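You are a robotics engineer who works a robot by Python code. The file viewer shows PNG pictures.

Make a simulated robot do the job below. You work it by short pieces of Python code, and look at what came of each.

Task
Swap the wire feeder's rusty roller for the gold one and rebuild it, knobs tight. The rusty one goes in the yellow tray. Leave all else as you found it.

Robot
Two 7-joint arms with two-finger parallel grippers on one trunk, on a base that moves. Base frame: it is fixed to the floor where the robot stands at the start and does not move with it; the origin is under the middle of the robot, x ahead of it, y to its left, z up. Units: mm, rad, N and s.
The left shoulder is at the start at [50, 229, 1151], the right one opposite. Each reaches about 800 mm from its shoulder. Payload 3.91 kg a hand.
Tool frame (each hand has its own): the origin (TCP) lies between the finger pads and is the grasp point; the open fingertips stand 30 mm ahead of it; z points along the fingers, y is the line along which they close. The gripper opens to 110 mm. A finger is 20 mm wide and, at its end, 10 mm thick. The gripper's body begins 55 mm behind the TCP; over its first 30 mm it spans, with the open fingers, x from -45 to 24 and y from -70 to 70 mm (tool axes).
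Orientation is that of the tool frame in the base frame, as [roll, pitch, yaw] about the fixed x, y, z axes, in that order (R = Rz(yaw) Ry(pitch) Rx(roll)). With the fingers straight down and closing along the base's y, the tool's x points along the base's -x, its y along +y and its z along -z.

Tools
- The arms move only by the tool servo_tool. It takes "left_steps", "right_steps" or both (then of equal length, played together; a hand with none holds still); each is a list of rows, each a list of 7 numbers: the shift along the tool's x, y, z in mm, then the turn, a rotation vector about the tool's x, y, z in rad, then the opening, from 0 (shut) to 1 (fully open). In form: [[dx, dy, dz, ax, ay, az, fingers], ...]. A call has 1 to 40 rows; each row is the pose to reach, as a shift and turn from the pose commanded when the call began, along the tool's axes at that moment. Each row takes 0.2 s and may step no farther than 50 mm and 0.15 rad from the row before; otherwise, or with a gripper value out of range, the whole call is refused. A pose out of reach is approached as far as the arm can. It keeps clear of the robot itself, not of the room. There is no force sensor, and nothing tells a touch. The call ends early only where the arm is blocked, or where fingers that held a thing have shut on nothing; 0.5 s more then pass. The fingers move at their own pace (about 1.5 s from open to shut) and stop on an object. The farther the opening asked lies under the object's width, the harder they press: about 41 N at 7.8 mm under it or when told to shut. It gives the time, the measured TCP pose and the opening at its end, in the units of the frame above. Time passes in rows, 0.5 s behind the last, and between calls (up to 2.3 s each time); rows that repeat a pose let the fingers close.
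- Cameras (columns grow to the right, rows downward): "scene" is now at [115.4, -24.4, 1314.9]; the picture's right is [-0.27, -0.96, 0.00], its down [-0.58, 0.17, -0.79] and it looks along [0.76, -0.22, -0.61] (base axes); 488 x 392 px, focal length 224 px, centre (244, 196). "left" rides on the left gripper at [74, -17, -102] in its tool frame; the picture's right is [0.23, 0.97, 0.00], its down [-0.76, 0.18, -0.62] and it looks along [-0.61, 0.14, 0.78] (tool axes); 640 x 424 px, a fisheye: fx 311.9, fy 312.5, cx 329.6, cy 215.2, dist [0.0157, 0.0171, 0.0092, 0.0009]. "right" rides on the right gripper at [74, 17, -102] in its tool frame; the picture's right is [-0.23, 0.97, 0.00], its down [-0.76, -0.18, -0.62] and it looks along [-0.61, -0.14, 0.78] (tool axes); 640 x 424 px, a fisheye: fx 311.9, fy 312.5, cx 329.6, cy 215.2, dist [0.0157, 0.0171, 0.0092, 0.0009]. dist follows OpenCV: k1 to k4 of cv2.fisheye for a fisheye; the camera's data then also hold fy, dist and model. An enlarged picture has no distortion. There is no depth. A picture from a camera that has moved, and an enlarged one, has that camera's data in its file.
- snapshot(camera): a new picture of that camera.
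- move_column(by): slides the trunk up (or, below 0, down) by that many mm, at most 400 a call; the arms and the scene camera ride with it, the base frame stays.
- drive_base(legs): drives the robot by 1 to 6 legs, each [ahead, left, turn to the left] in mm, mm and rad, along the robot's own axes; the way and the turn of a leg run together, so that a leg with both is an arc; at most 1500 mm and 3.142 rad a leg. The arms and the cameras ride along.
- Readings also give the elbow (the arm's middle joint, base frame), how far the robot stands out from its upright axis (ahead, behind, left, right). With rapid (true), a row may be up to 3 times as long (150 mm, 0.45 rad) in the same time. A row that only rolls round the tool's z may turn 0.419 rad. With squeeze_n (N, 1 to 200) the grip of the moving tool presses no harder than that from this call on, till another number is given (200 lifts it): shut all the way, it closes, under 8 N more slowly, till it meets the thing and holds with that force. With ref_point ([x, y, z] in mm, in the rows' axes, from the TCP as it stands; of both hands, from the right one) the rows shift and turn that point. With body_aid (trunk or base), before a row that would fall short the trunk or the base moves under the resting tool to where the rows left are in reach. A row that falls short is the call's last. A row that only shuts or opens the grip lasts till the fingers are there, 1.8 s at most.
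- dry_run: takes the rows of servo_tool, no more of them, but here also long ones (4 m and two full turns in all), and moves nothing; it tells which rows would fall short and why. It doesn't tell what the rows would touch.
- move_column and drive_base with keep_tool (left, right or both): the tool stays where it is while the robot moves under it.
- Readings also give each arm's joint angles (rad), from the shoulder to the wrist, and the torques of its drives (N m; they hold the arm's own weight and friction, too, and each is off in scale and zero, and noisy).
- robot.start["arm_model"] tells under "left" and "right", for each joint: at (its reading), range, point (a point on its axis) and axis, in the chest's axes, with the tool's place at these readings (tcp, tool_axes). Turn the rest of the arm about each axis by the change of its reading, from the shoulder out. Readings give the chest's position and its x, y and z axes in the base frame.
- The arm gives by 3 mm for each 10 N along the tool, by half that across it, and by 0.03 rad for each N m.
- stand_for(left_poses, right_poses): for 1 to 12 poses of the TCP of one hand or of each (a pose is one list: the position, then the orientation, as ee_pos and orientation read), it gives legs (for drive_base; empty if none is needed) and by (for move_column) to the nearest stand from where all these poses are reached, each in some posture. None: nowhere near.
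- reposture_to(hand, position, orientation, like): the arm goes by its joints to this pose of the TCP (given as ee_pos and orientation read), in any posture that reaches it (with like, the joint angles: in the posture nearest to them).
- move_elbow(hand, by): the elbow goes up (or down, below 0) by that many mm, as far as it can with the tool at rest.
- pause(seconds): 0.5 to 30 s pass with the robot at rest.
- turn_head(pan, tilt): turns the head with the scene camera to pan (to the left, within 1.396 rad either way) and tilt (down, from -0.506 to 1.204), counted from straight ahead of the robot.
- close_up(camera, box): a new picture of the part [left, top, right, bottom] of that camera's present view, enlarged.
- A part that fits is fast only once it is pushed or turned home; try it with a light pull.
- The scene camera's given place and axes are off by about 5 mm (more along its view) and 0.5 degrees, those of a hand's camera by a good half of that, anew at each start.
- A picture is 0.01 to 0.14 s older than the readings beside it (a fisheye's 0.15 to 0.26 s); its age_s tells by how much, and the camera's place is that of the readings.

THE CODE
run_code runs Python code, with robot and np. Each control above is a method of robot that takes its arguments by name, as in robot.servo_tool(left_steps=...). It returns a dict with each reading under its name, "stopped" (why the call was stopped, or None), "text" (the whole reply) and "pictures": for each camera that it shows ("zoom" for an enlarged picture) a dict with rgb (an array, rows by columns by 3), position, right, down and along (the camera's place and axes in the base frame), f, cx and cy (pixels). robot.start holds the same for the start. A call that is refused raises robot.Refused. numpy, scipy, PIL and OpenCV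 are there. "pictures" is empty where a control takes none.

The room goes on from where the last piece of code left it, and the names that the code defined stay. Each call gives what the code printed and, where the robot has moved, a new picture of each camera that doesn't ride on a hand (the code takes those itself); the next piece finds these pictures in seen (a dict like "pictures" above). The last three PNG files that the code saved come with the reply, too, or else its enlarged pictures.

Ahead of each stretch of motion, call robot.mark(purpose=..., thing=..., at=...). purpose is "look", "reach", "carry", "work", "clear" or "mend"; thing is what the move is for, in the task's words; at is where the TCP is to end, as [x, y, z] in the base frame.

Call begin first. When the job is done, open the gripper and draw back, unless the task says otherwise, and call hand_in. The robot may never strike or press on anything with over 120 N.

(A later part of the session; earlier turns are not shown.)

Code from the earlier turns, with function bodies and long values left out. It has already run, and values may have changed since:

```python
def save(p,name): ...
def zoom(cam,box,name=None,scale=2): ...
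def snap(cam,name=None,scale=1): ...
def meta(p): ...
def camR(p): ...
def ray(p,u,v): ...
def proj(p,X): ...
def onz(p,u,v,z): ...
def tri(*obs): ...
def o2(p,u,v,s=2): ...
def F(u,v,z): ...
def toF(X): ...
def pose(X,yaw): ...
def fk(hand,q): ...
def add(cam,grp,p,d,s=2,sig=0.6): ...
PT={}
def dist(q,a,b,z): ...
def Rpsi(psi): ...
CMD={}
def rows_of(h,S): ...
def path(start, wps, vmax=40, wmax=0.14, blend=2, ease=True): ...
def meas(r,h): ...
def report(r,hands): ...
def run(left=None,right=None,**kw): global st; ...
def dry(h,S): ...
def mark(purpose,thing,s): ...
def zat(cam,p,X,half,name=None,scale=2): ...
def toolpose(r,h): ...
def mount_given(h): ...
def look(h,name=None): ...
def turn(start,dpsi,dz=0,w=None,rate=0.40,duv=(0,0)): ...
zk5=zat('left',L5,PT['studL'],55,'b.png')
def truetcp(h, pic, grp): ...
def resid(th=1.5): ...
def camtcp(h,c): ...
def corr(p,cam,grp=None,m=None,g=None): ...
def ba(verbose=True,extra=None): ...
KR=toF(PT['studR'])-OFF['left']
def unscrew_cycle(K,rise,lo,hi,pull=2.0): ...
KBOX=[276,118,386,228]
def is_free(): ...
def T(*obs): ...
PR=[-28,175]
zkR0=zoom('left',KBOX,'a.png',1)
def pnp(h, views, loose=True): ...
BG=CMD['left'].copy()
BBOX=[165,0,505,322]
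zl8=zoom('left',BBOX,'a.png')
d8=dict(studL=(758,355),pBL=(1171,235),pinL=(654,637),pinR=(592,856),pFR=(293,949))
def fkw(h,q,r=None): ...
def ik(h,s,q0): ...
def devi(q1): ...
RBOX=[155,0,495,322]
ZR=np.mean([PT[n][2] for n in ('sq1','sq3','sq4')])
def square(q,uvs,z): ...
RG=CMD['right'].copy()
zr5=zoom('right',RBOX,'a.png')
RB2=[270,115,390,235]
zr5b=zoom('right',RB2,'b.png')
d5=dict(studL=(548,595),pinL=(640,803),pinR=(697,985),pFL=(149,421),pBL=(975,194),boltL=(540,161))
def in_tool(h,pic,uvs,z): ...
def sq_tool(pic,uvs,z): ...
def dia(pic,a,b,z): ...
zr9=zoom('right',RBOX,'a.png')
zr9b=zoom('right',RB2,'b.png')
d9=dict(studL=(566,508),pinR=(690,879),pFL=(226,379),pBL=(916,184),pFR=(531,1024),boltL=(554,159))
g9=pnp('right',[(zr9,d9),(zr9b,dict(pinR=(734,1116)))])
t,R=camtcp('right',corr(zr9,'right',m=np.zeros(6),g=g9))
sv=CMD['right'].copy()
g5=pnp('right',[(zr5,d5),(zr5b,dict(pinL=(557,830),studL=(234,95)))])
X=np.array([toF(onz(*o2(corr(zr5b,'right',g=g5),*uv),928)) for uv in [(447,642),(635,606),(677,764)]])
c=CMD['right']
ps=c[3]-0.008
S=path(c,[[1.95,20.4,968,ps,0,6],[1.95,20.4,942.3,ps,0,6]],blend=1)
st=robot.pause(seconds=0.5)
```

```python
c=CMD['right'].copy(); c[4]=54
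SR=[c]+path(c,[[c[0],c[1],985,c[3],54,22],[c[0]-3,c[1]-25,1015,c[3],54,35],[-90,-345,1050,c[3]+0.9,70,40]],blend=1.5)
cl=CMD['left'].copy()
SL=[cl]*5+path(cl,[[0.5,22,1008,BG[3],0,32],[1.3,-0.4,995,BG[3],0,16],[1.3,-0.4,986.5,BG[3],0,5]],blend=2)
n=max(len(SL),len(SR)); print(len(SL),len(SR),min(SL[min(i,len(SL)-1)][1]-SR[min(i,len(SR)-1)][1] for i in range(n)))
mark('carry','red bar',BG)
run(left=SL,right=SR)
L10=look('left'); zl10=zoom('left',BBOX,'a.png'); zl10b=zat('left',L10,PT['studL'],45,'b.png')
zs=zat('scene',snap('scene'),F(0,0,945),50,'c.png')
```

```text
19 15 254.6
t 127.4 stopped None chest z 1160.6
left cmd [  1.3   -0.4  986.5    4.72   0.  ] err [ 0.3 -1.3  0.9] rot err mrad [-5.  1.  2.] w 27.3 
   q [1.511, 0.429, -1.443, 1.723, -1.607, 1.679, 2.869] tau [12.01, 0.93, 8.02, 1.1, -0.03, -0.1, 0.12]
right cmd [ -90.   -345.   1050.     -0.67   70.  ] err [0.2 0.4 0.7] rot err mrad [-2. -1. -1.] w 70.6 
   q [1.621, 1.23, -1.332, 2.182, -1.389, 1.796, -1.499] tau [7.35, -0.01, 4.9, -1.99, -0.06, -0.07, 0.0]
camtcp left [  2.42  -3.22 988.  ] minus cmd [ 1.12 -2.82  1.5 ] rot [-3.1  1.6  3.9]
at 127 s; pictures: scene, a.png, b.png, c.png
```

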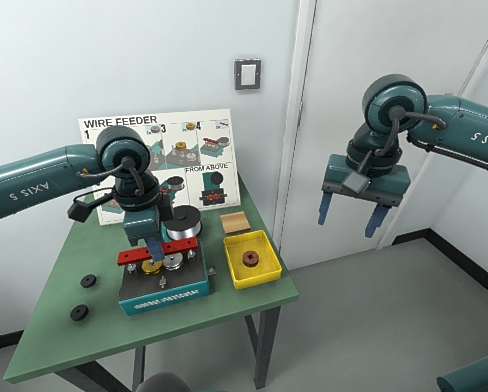

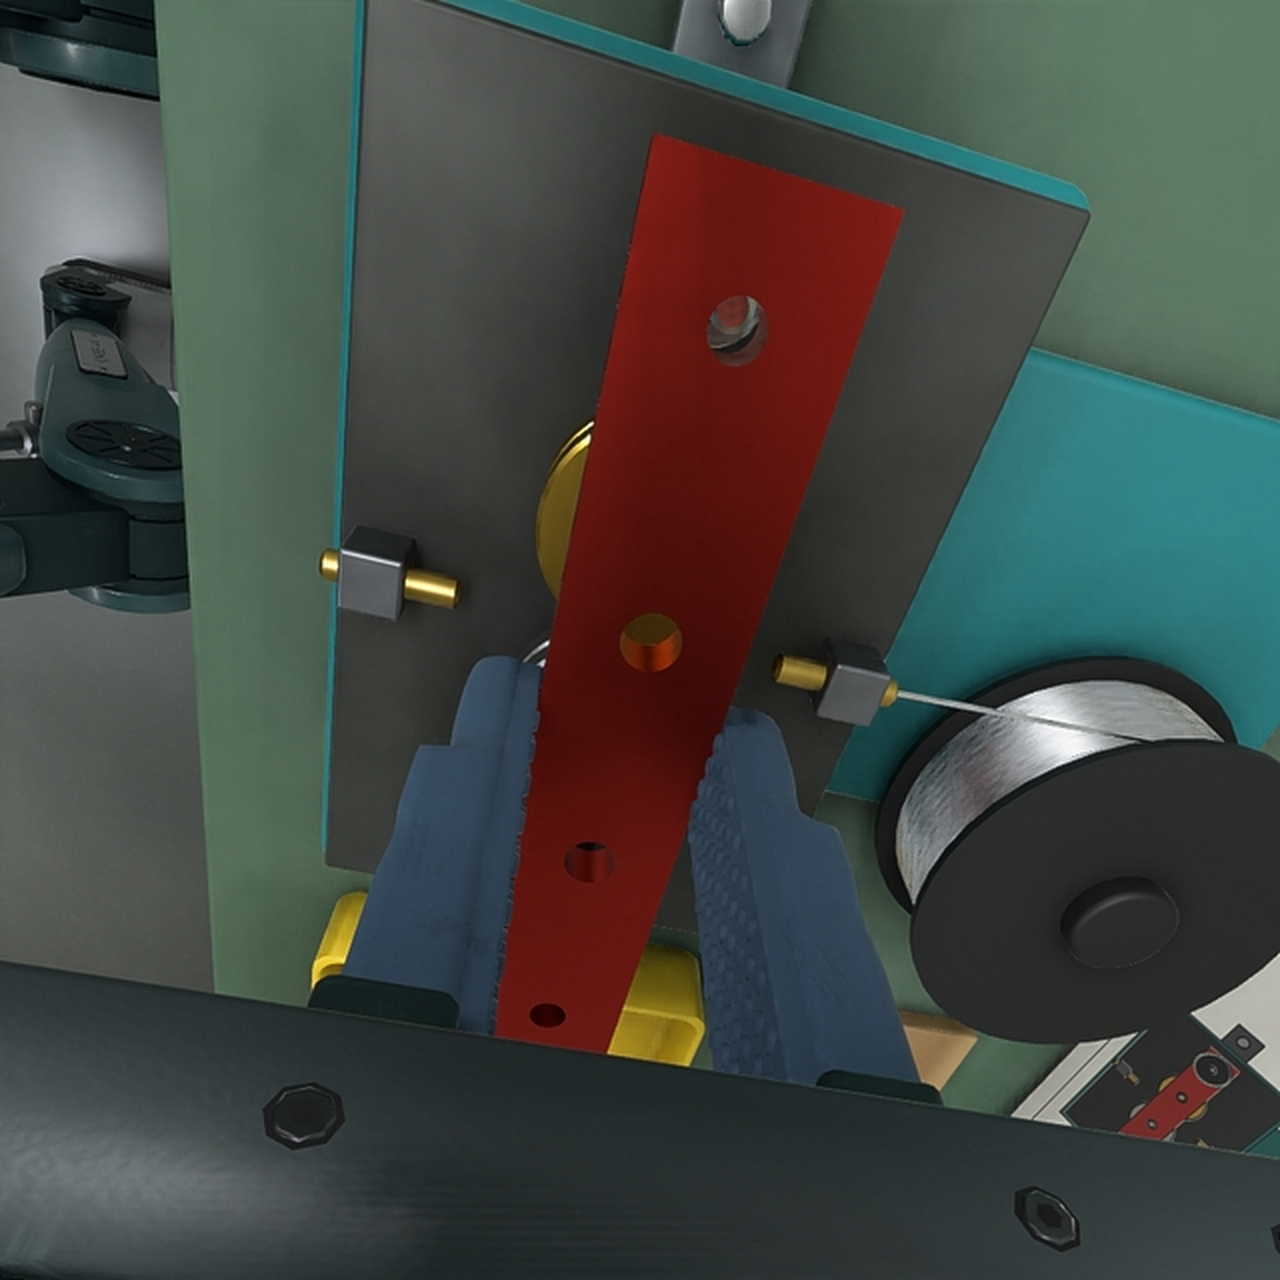

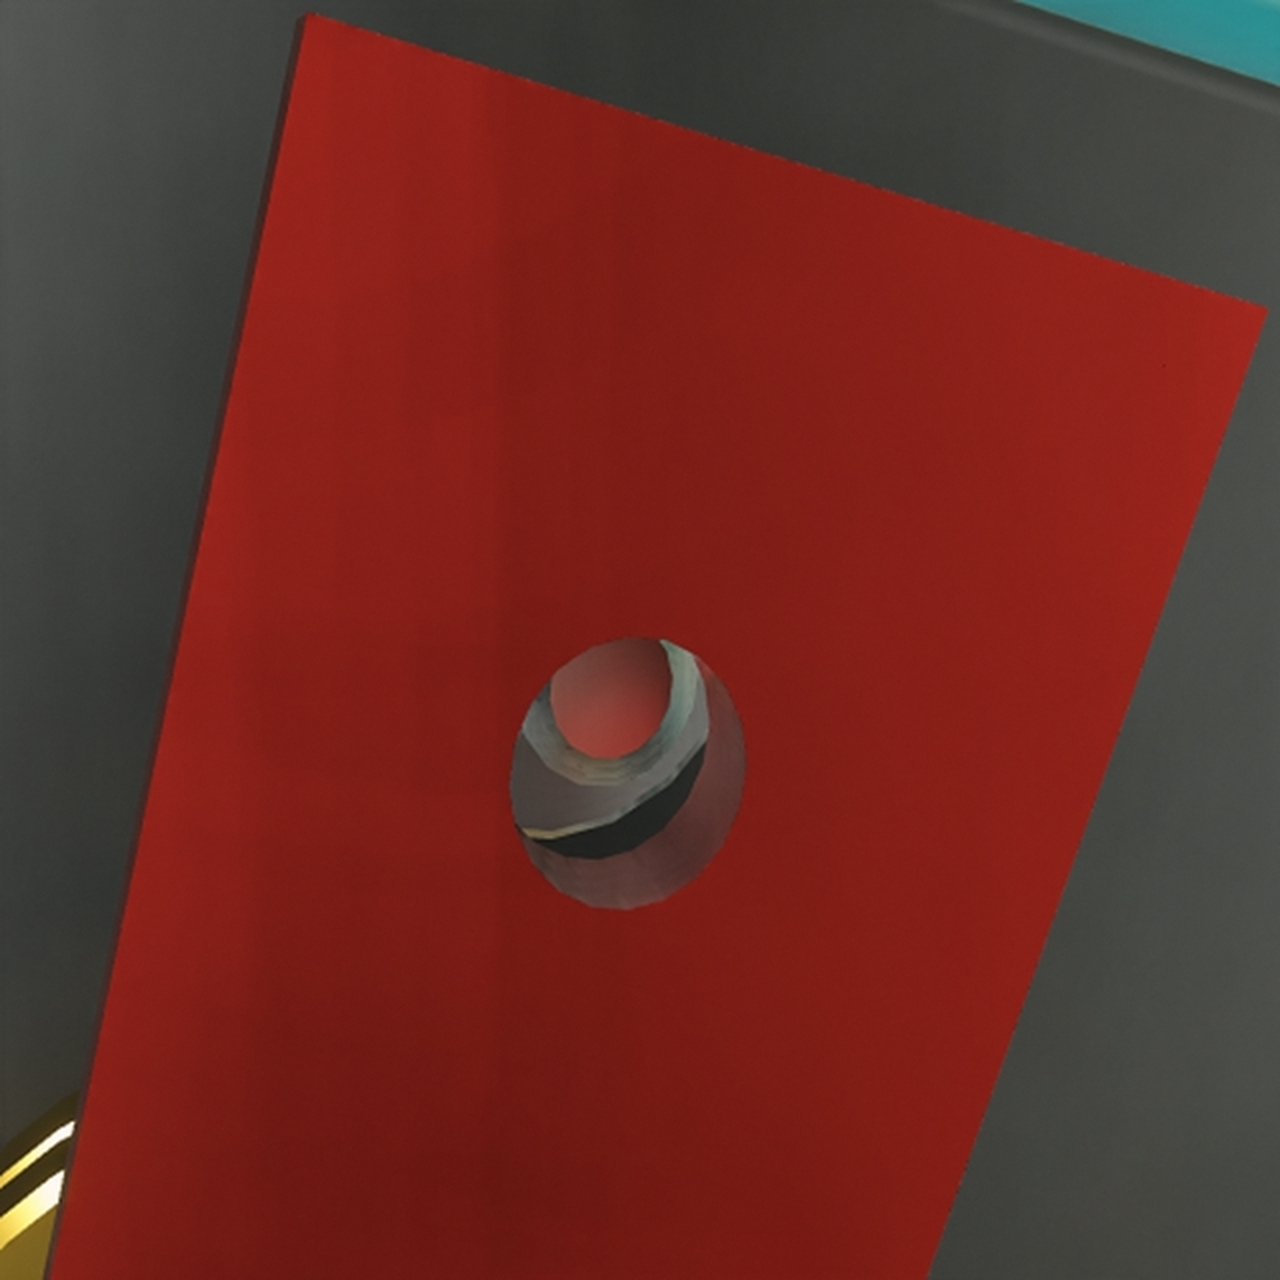

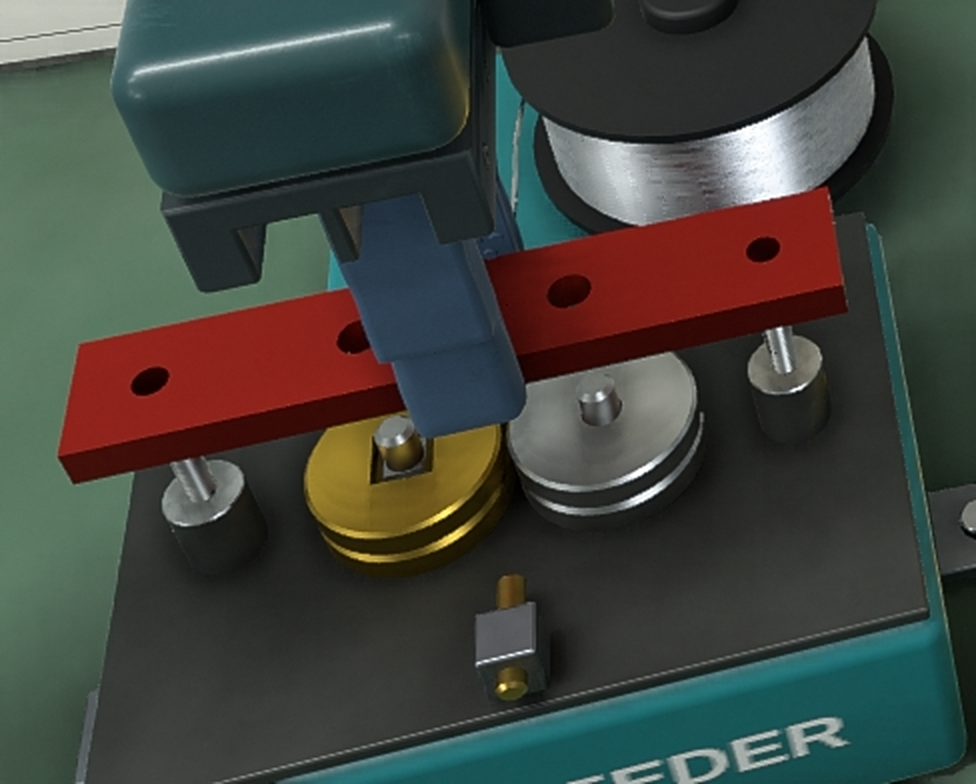

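```python
g10=pnp('left',[(zl10,dict(pBL=(1089,217),pFR=(325,865),boltL=(745,9))),(zl10b,dict(studL=(611,690)))],loose=False)
t,R=camtcp('left',corr(zl10,'left',m=np.zeros(6),g=g10))
sv=CMD['left'].copy(); CMD['left']=BG.copy(); g8=pnp('left',[(zl8,d8)]); CMD['left']=sv
t8,_=camtcp('left',corr(zl8,'left',m=np.zeros(6),g=g8)); dzb=t8[2]-PT['holeL'][2]; print(dzb)
q=corr(zl10,'left',g=g10)
for n,uv in dict(studL=(737.5,331),pinL=(651,643),pinR=(589.5,862),studR=(547,1015)).items():
    print(n,toF(onz(*o2(q,*uv),t[2]-dzb))-toF(PT[n]))
print(toF(onz(*o2(corr(zl10b,'left',g=g10),628,773),t[2]-dzb))-toF(PT['studL']))
gs=pnp('scene',[(zs,dict(pinL=(394,431),pinR=(596,385),pFR=(929,609),pBR=(863,212)))],loose=False)
q=corr(zs,'scene',g=gs)
for n,uv in dict(studL=(150,381),pinR=(569,291),studR=(763,249)).items(): print(n,toF(onz(*o2(q,*uv),t[2]-dzb-0.5))-toF(PT[n]))
```

```text
pnp left tcp [  2.12  -1.92 987.29] minus cmd [ 0.82 -1.52  0.79] tip [  2.12  -1.93 962.29] rot [-0.3  0.1  6.2] max res 1.66
pnp left tcp [  1.94  -1.21 958.8 ] minus cmd [ 1.01 -0.82  0.2 ] tip [  2.    -1.11 933.8 ] rot [ 4.3 -2.7  4.3] max res 1.47
18.972466503607166
studL [-0.633 -0.72  13.517]
pinL [-0.358 -0.785 30.362]
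pinR [-0.193 -0.735 30.346]
studR [ 0.158 -0.89  13.557]
[-0.628 -0.7   13.517]
pnp scene [ 0.512  0.073  0.203  0.002 -0.    -0.002] 1.92
studL [ 0.092 -0.494 13.017]
pinR [ 0.476 -0.516 29.846]
studR [ 0.862 -0.55  13.057]
at 127 s; pictures: none, as the robot has not moved
```

```python
c=CMD['left']; ps=c[3]-0.006
S=path(c,[[1.35,0.25,984,ps,0,2],[1.35,0.25,960,ps,0,5],[1.35,0.25,957.2,ps,0,2]],blend=1)
run(left=S)
L11=look('left'); zl11=zoom('left',BBOX,'a.png')
zs=zat('scene',snap('scene'),F(0,0,940),50,'c.png')
```

```text
t 129.4 stopped None chest z 1160.6
left cmd [  1.35   0.25 957.2    4.71   0.  ] err [ 1.1 -0.9  2.1] rot err mrad [ 3. -1.  0.] w 27.3 
   q [1.466, 0.435, -1.475, 1.724, -1.656, 1.637, 2.855] tau [11.72, 0.64, 7.0, 1.08, 0.0, -0.06, 0.19]
camtcp left [  2.79   0.14 960.34] minus cmd [ 1.44 -0.11  3.14] rot [ 2.   0.9 -1.6]
at 129 s; pictures: scene, a.png, c.png
```

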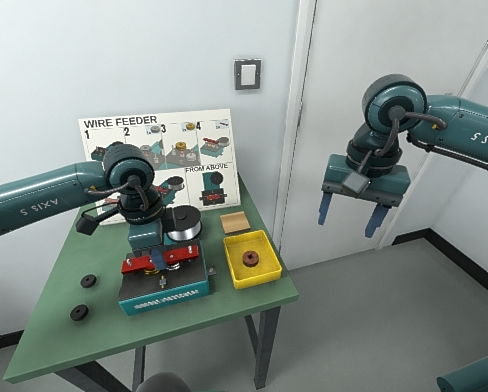

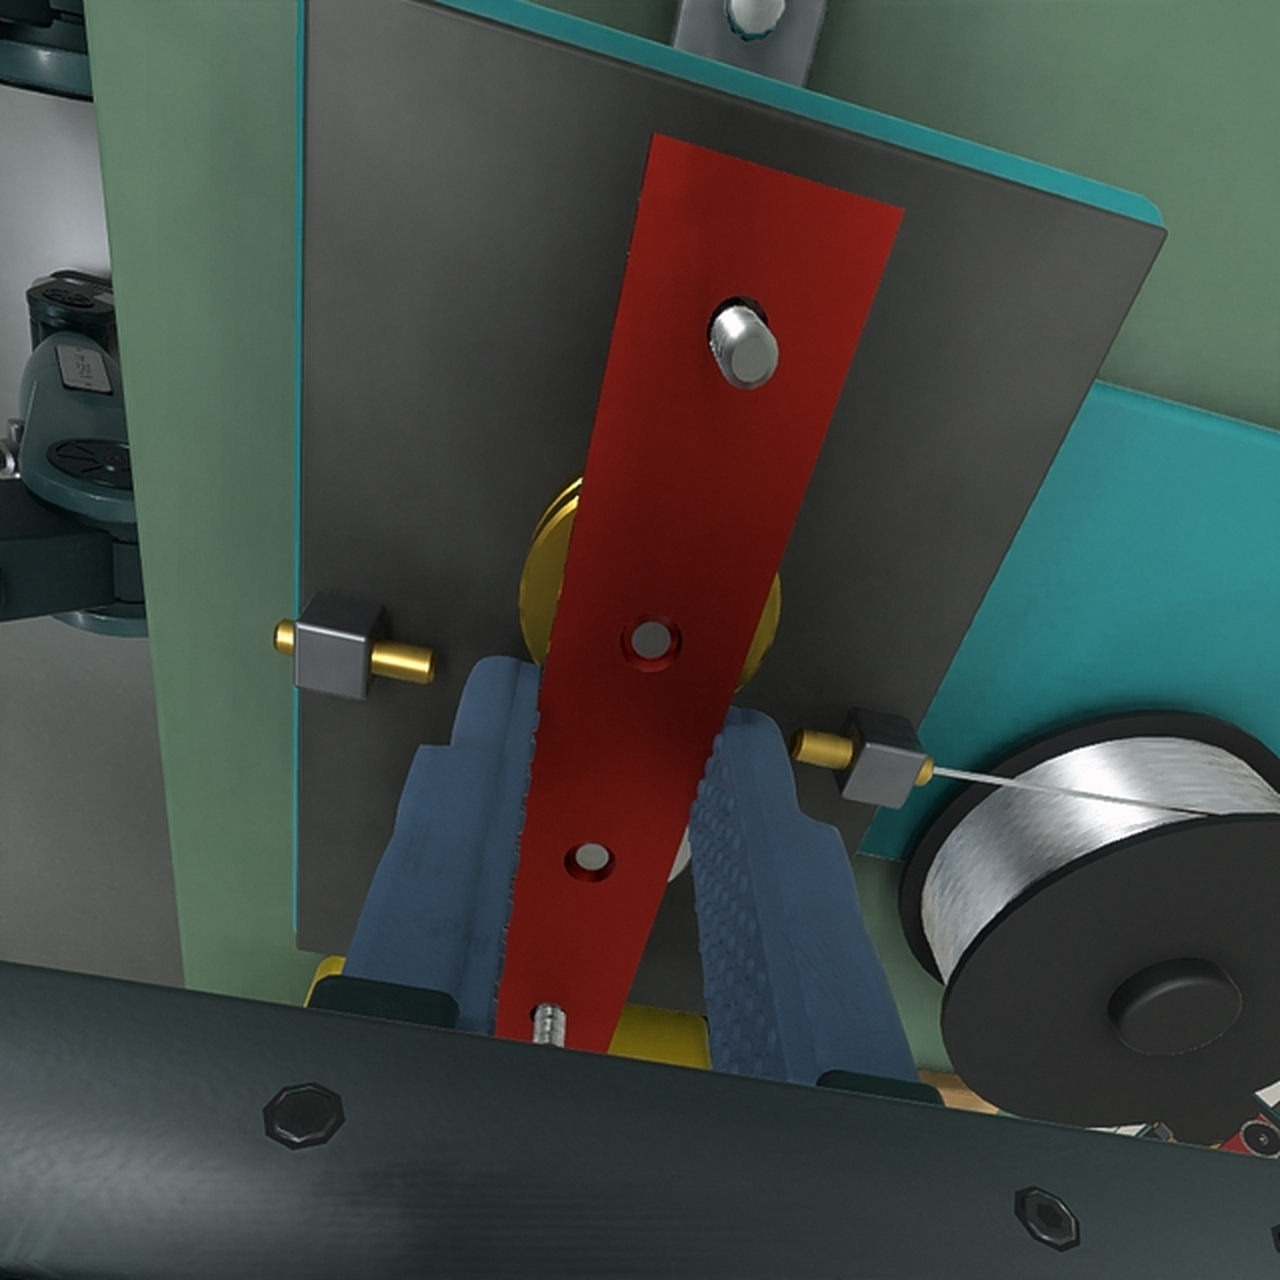

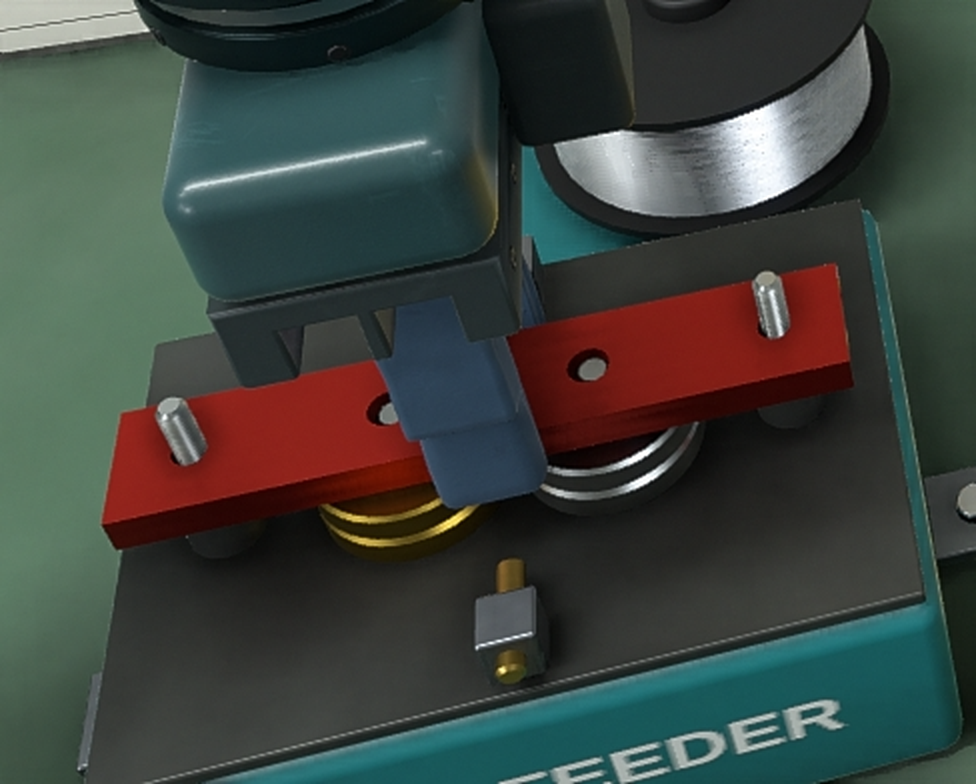

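```python
mark('reach','right knob',PR+[884])
c=CMD['left'].copy(); c[4]=44
S=[c]+path(c,[[c[0],c[1],985,c[3],44,18],[c[0]-3,c[1]+25,1005,c[3],44,30],[PR[0]+3,PR[1]-28,998,4.64,44,38],PR+[912,4.62,44,35],PR+[884.2,4.62,44,10]],blend=1.5)
run(left=S)
p=look('left'); zk=zoom('left',KBOX,'b.png')
zs=zat('scene',snap('scene'),F(0,0,940),50,'c.png')
```

```text
t 132.8 stopped None chest z 1157.9
left cmd [-28.   175.   884.2    4.62  44.  ] err [1.5 0.9 0.4] rot err mrad [-2. -0. -3.] w 44.1 
   q [1.3, 0.976, -1.517, 1.963, -1.777, 1.471, 2.475] tau [9.55, 2.73, 7.38, 1.69, -0.01, -0.07, 0.19]
camtcp left [-27.33 173.28 884.66] minus cmd [ 0.67 -1.72  0.46] rot [ 0.4  1.4 -0.5]
at 133 s; pictures: scene, b.png, c.png
```

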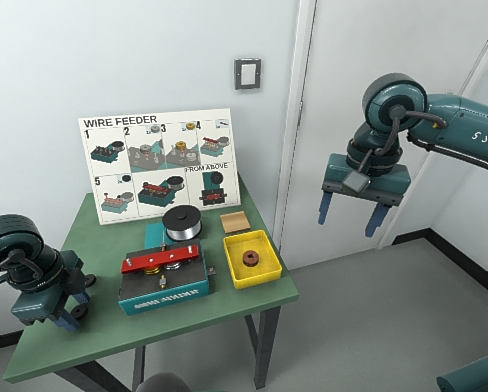

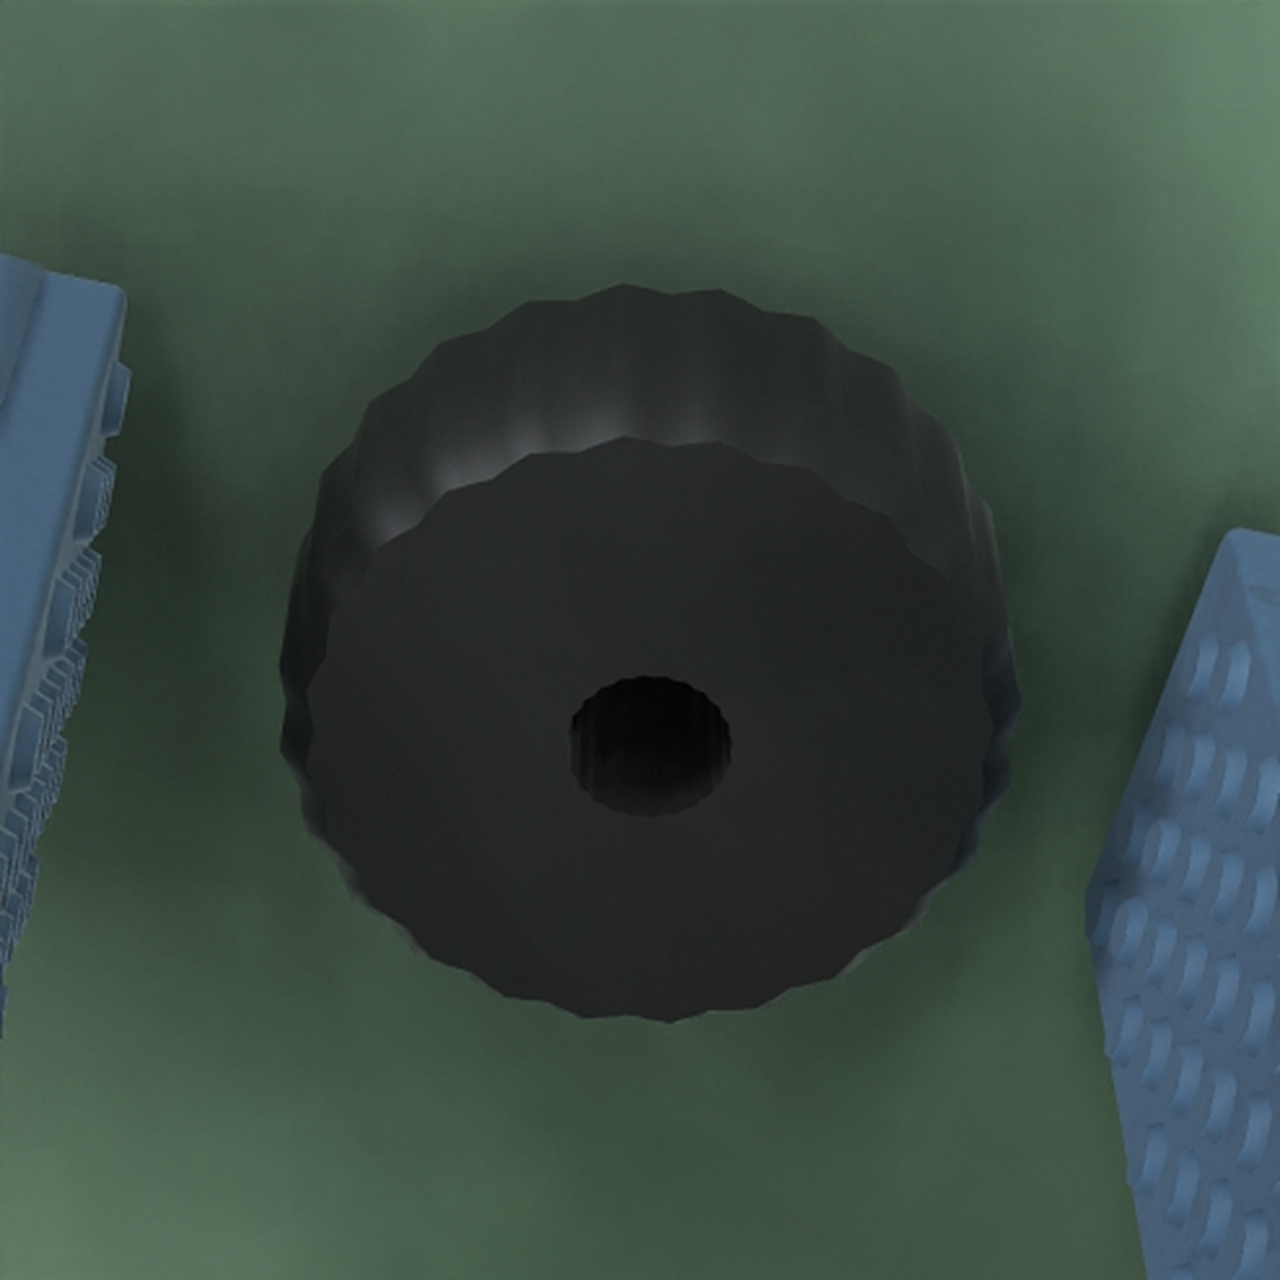

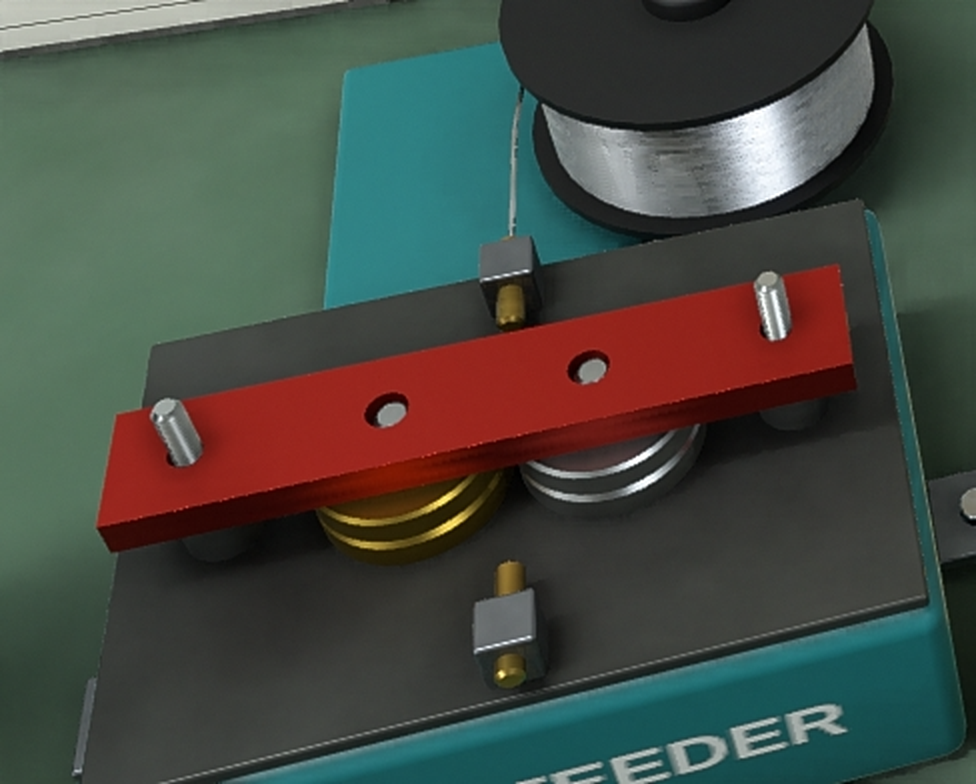

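```python
mark('carry','right knob',[KR[0],KR[1],976])
c=CMD['left'].copy(); c[4]=0
S=[c]+path(c,[PR+[908,4.62,0,14],[PR[0]+3,PR[1]-28,1004,4.62,0,35],[KR[0]-2,KR[1]+20,1008,4.62,0,38],[KR[0],KR[1]+0.3,997,4.62,0,16],[KR[0],KR[1]+0.3,990,4.62,0,4]],blend=1.5)
run(left=S)
L12=look('left'); zk12=zoom('left',KBOX,'b.png'); zl12=zoom('left',BBOX,'a.png')
```

```text
t 136.7 stopped None chest z 1157.7
left cmd [  1.31 -60.43 990.     4.62   0.  ] err [ 1.2  0.1 -0.3] rot err mrad [-2. -0. -1.] w 27.0 
   q [1.529, 0.246, -1.449, 1.595, -1.609, 1.682, 2.824] tau [12.35, 1.66, 7.87, 1.46, 0.01, -0.1, 0.15]
camtcp left [  0.71 -61.67 990.42] minus cmd [-0.6  -1.24  0.42] rot [ 1.1  0.2 -1.3]
at 137 s; pictures: scene, b.png, a.png
```

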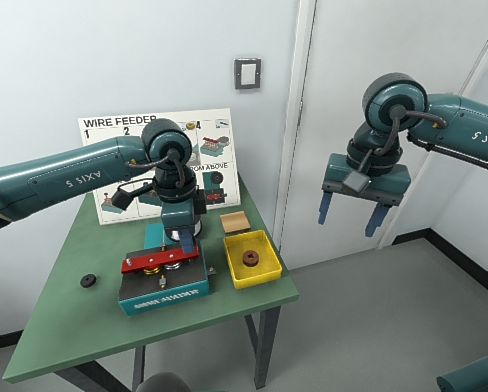

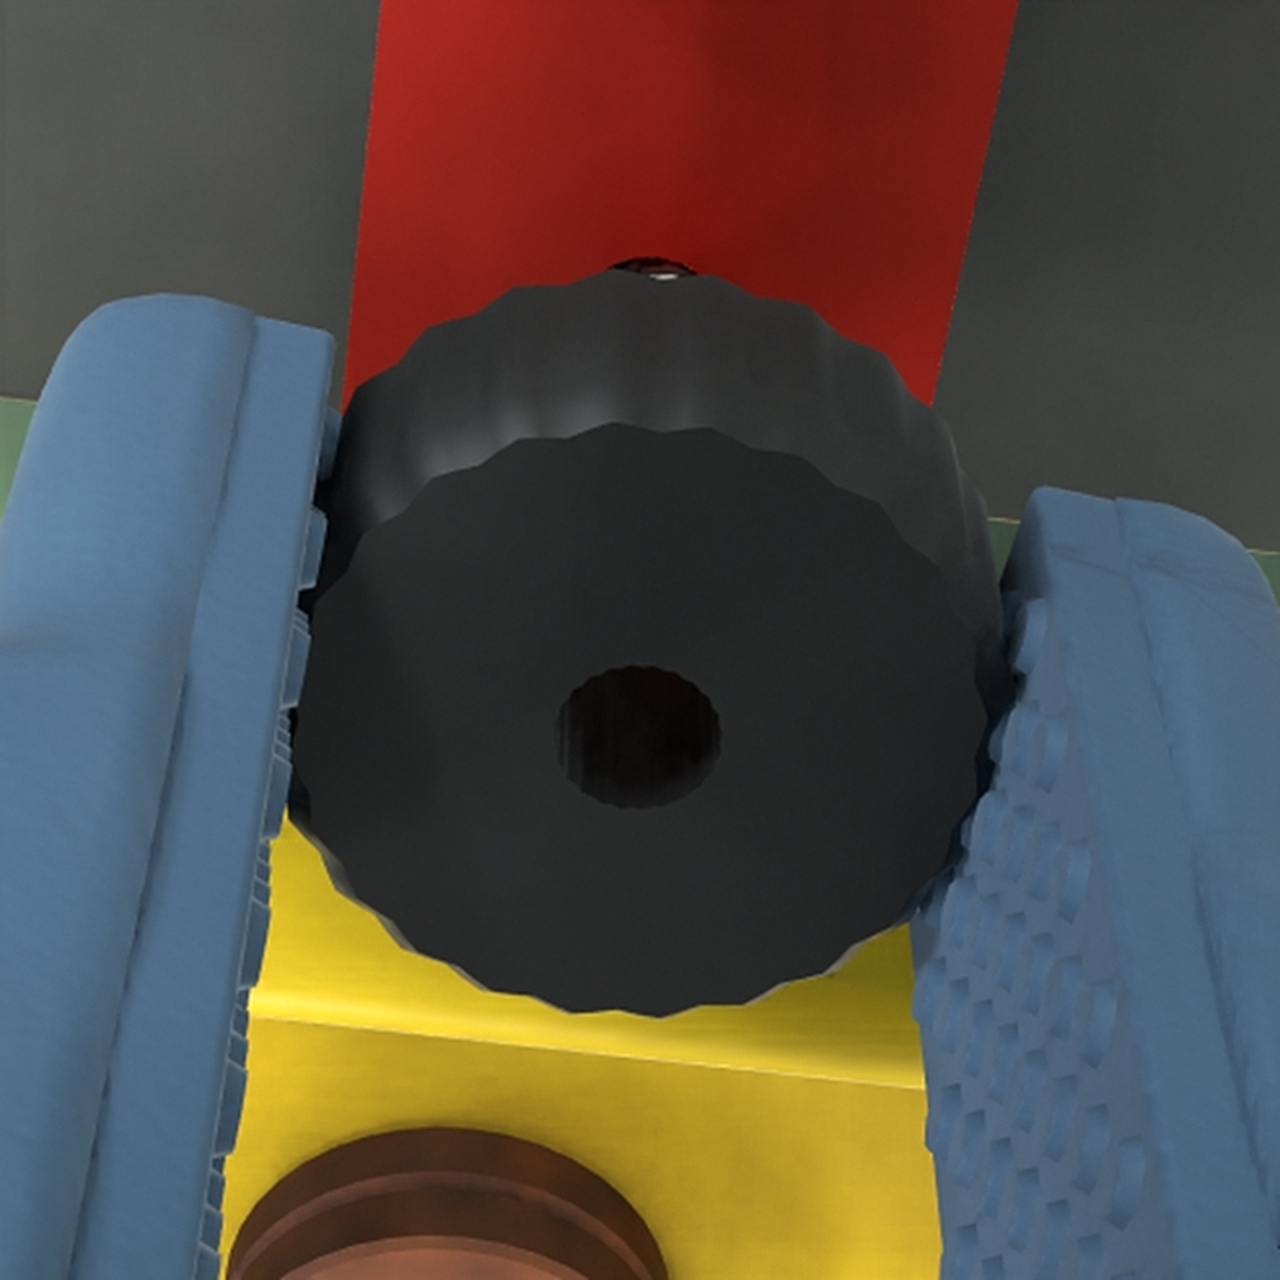

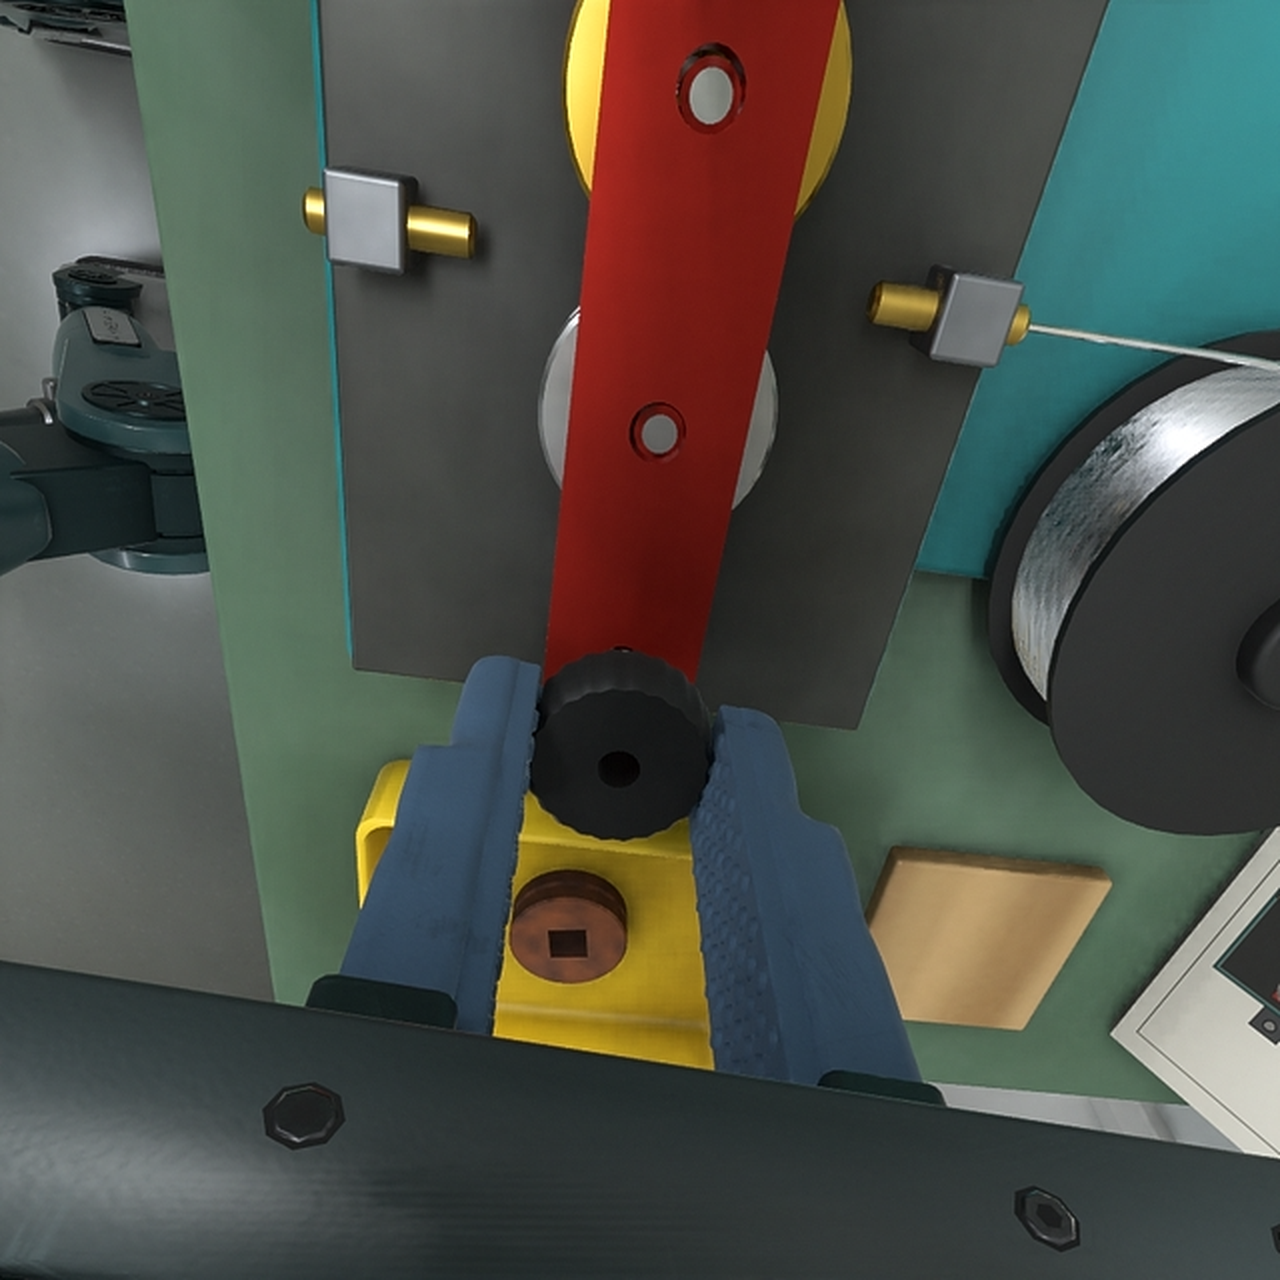

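```python
g12=pnp('left',[(zl12,dict(pinL=(711,95),pinR=(659,434),pFR=(354,669),pBR=(857,729)))],loose=False)
t,R=camtcp('left',corr(zl12,'left',m=np.zeros(6),g=g12))
for z in (17,17.7,18.4):
    k=in_tool('left',zk12,[(638,737)],z)[0]; print(k,toF(t+R@(k+[0,0,15]))-toF(PT['studR']))
print(in_tool('left',zk5,[(633,726)],18.6))
```

```text
pnp left tcp [  1.36 -61.72 990.74] minus cmd [ 0.05 -1.29  0.74] tip [  1.37 -61.7  965.74] rot [ 0.9 -0.3 -1.8] max res 0.9
[ 0.729  0.041 17.   ] [-0.993 -0.635  3.981]
[ 0.297  0.143 17.7  ] [-0.931 -1.074  3.281]
[-0.134  0.245 18.4  ] [-0.87  -1.512  2.581]
[[ 0.201 -0.04  18.6  ]]
at 137 s; pictures: none, as the robot has not moved
```

```python
c=CMD['left']
S=path(c,[[2.0,-59.8,987.8,4.62,0,2],[1.8,-60.1,973.6,4.62,0,4]],blend=1.5)
run(left=S)
look('left'); zk=zoom('left',KBOX,'b.png',1)
```

```text
t 138.4 stopped None chest z 1157.7
left cmd [  1.8  -60.1  973.6    4.62   0.  ] err [ 1.3 -1.   1.2] rot err mrad [-2. -0. -3.] w 27.0 
   q [1.504, 0.248, -1.466, 1.592, -1.634, 1.658, 2.817] tau [10.45, 2.99, 5.92, 1.14, -0.22, 0.15, 0.13]
camtcp left [  1.8  -62.29 976.5 ] minus cmd [ 0.   -2.19  2.9 ] rot [-0.1  0.4 -2. ]
at 138 s; pictures: scene, b.png
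```

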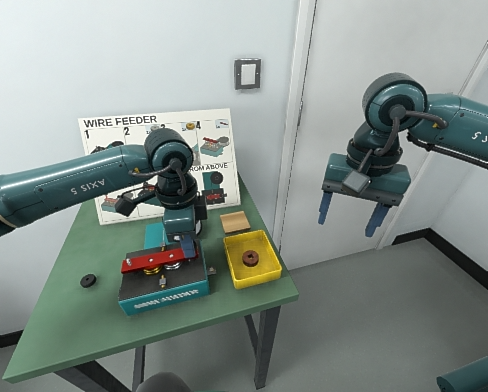

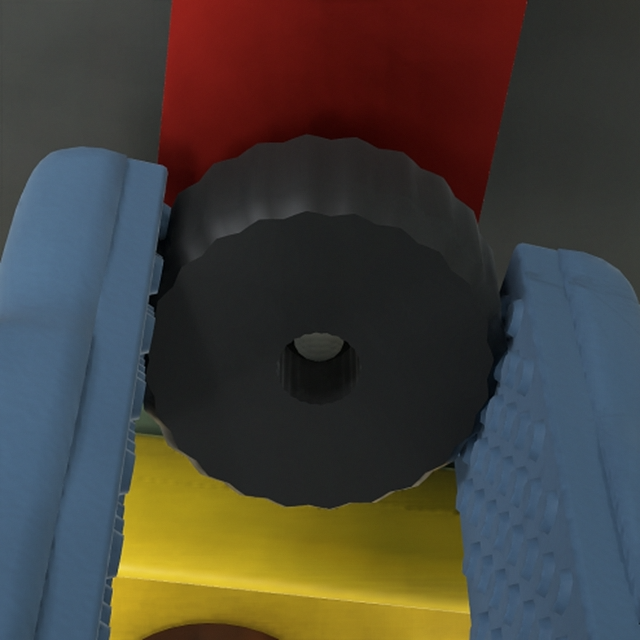

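```python
mark('work','right knob',[KR[0],KR[1],972])
run(left=turn(CMD['left'],-5.7,-0.5,duv=(-0.2,-0.2))); inR=5.7
look('left'); zk=zoom('left',KBOX,'b.png',1)
```

```text
t 142.2 stopped None chest z 1157.7
left cmd [  1.6  -60.3  973.1   -1.08   0.  ] err [ 2.1 -0.3  3.4] rot err mrad [-1. -1. -7.] w 27.0 
   q [1.548, 0.251, -1.524, 1.592, -1.592, 1.611, -2.885] tau [11.48, 0.39, 6.93, 1.27, 0.12, -0.03, 0.11]
camtcp left [  3.59 -61.88 974.78] minus cmd [ 1.99 -1.58  1.68] rot [-0.3  0.7 -4.7]
at 142 s; pictures: scene, b.png
```

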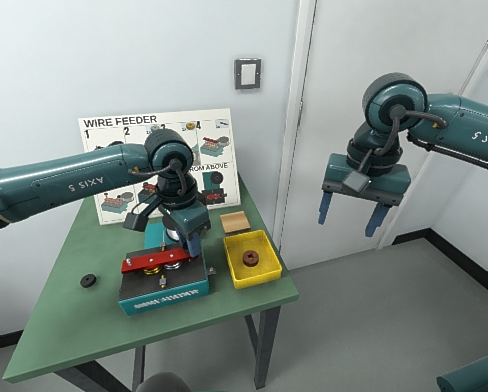

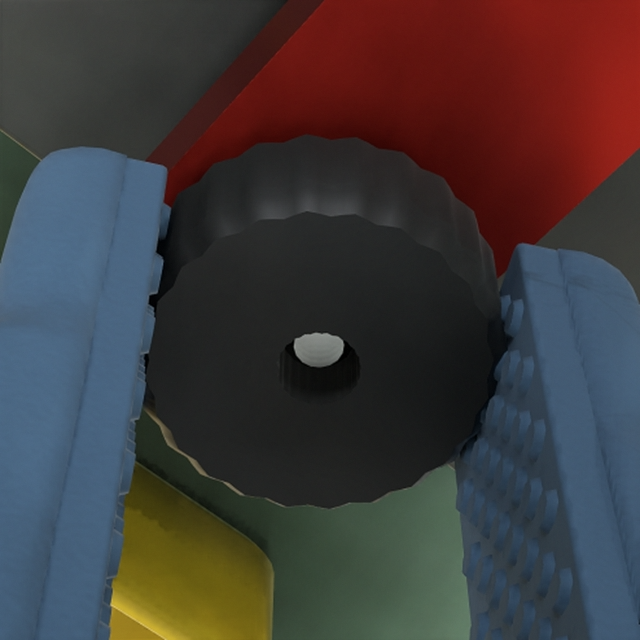

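```python
def depth(zk):
    g=zk['rgb'].astype(float).mean(2); sub=g[310:420,285:355]; m=sub>(np.percentile(sub,97)+np.percentile(sub,30))/2
    ys,xs=np.nonzero(m); print('stud rows',ys.min()+310,ys.max()+310,'cols',xs.min()+285,xs.max()+285)
def screw_cycle(K,z,hi,dpsi,extra=0):
    c=CMD['left'].copy(); c[4]=39
    S=[c]+turn(c,hi-c[3],z-c[2],duv=(K[0]-c[0],K[1]-c[1]),rate=0.41)
    c=S[-1].copy(); c[4]=0
    S+=[c]+turn(c,-dpsi,-dpsi/(2*np.pi)-0.3,rate=0.41)
    run(left=S)
KRc=[1.5,-60.3]
for i in range(3):
    screw_cycle(KRc,971.8+4.1-inR/(2*np.pi),4.62,5.7); inR+=5.7
    zk=zoom('left',KBOX,'abc'[i]+'.png',1); depth(zk)
    if st['stopped'] or abs(st['left_joint torques'][6]-0.15)>0.25: break
print(inR/2/np.pi); depth(zkR0)
```

```text
t 150.1 stopped None chest z 1157.4
left cmd [  1.5  -60.3  973.79  -1.08   0.  ] err [2.  0.  2.5] rot err mrad [-5. -2. -2.] w 27.5 
   q [1.55, 0.255, -1.524, 1.595, -1.59, 1.609, -2.88] tau [12.3, 1.24, 8.04, 1.15, 0.05, -0.07, 0.1]
stud rows 331 370 cols 293 342
t 157.7 stopped None chest z 1159.3
left cmd [  1.5  -60.3  972.88  -1.08   0.  ] err [0.7 1.  0.5] rot err mrad [ 3. -4.  1.] w 27.5 
   q [1.546, 0.251, -1.531, 1.595, -1.597, 1.607, -2.878] tau [12.71, 1.4, 8.01, 1.26, 0.07, -0.08, 0.14]
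stud rows 339 381 cols 292 342
t 165.6 stopped None chest z 1155.7
left cmd [  1.5  -60.3  971.97  -1.08   0.  ] err [ 1.1 -0.4  1. ] rot err mrad [-0.  0. -1.] w 27.5 
   q [1.55, 0.251, -1.525, 1.592, -1.59, 1.611, -2.88] tau [12.63, 0.68, 7.89, 1.2, 0.05, -0.03, 0.12]
stud rows 341 384 cols 293 342
3.628732702495214
stud rows 346 388 cols 292 342
at 166 s; pictures: scene, a.png, b.png, c.png
```

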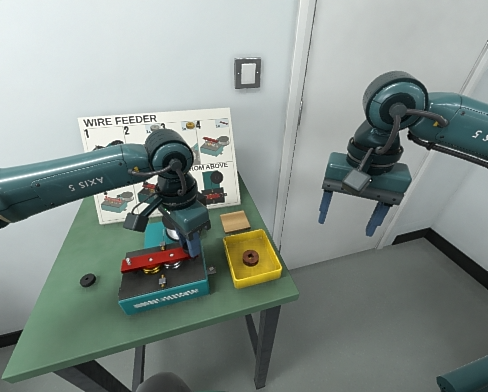

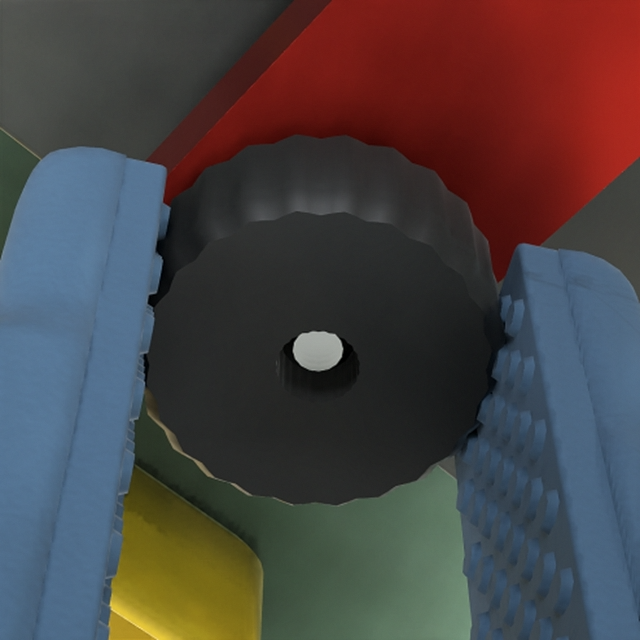

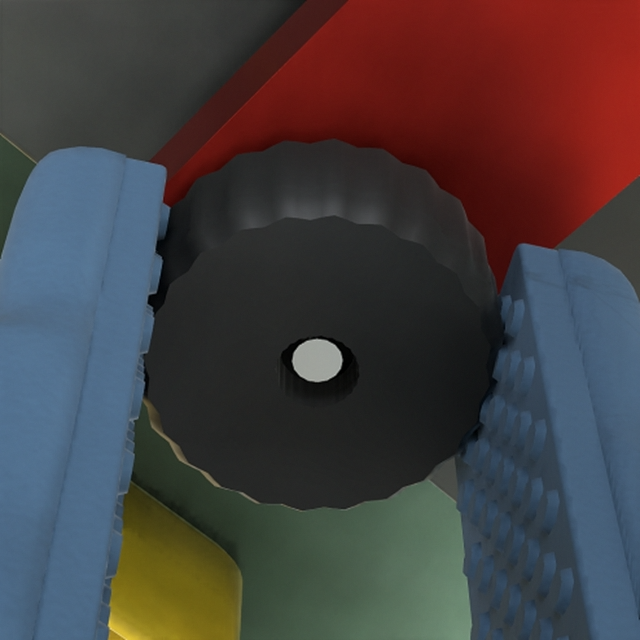

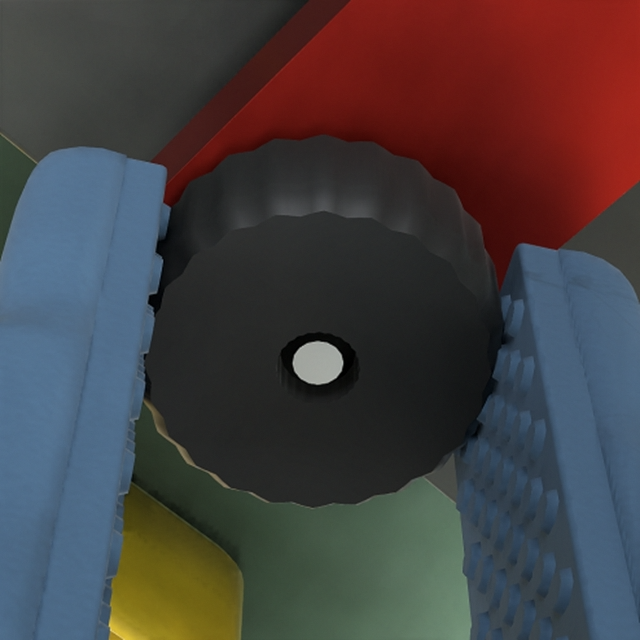

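```python
screw_cycle(KRc,971.8+0.4,4.62,2.1); inR+=2.1
zk=zoom('left',KBOX,'a.png',1); depth(zk)
for i in range(5):
    if st['stopped'] or abs(st['left_joint torques'][6]-0.15)>0.25: break
    c=CMD['left'].copy(); c[3]-=0.2
    run(left=[c]); inR+=0.2
    zk=zoom('left',KBOX,'b.png',1); depth(zk)
print(inR/2/np.pi)
```

```text
t 171.6 stopped None chest z 1159.0
left cmd [  1.5  -60.3  971.57   2.52   0.  ] err [ 1.1 -0.1  1.3] rot err mrad [-4.  3.  1.] w 27.3 
   q [1.522, 0.251, -1.497, 1.59, -1.614, 1.632, 0.717] tau [11.93, 0.19, 6.86, 1.2, 0.1, -0.07, 0.11]
stud rows 346 388 cols 292 341
t 172.2 stopped None chest z 1158.9
left cmd [  1.5  -60.3  971.57   2.32   0.  ] err [ 1.2 -0.2  1.2] rot err mrad [-1.  4. -2.] w 27.3 
   q [1.524, 0.251, -1.501, 1.59, -1.613, 1.63, 0.518] tau [12.37, 1.16, 7.88, 1.42, 0.07, -0.08, 0.06]
stud rows 346 388 cols 292 341
t 172.7 stopped None chest z 1158.9
left cmd [  1.5  -60.3  971.57   2.12   0.  ] err [ 1.2 -0.2  1.2] rot err mrad [-1.  2.  3.] w 27.3 
   q [1.525, 0.25, -1.503, 1.59, -1.611, 1.63, 0.321] tau [12.44, 0.67, 7.88, 1.35, 0.1, -0.09, 0.01]
stud rows 346 388 cols 292 341
t 173.3 stopped None chest z 1158.9
left cmd [  1.5  -60.3  971.57   1.92   0.  ] err [ 1.1 -0.2  1.2] rot err mrad [-1.  3. 11.] w 27.1 
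   q [1.527, 0.25, -1.504, 1.59, -1.609, 1.628, 0.129] tau [12.72, 0.33, 7.77, 1.37, 0.05, -0.08, -0.03]
stud rows 346 388 cols 292 341
t 173.8 stopped None chest z 1158.9
left cmd [  1.5  -60.3  971.57   1.72   0.  ] err [ 1.1 -0.2  1.2] rot err mrad [-0.  2. 11.] w 27.1 
   q [1.529, 0.25, -1.508, 1.59, -1.609, 1.627, -0.07] tau [12.69, 0.11, 7.83, 1.35, 0.04, -0.06, -0.18]
stud rows 346 388 cols 292 341
4.09028203746171
at 174 s; pictures: scene, a.png, b.png
```

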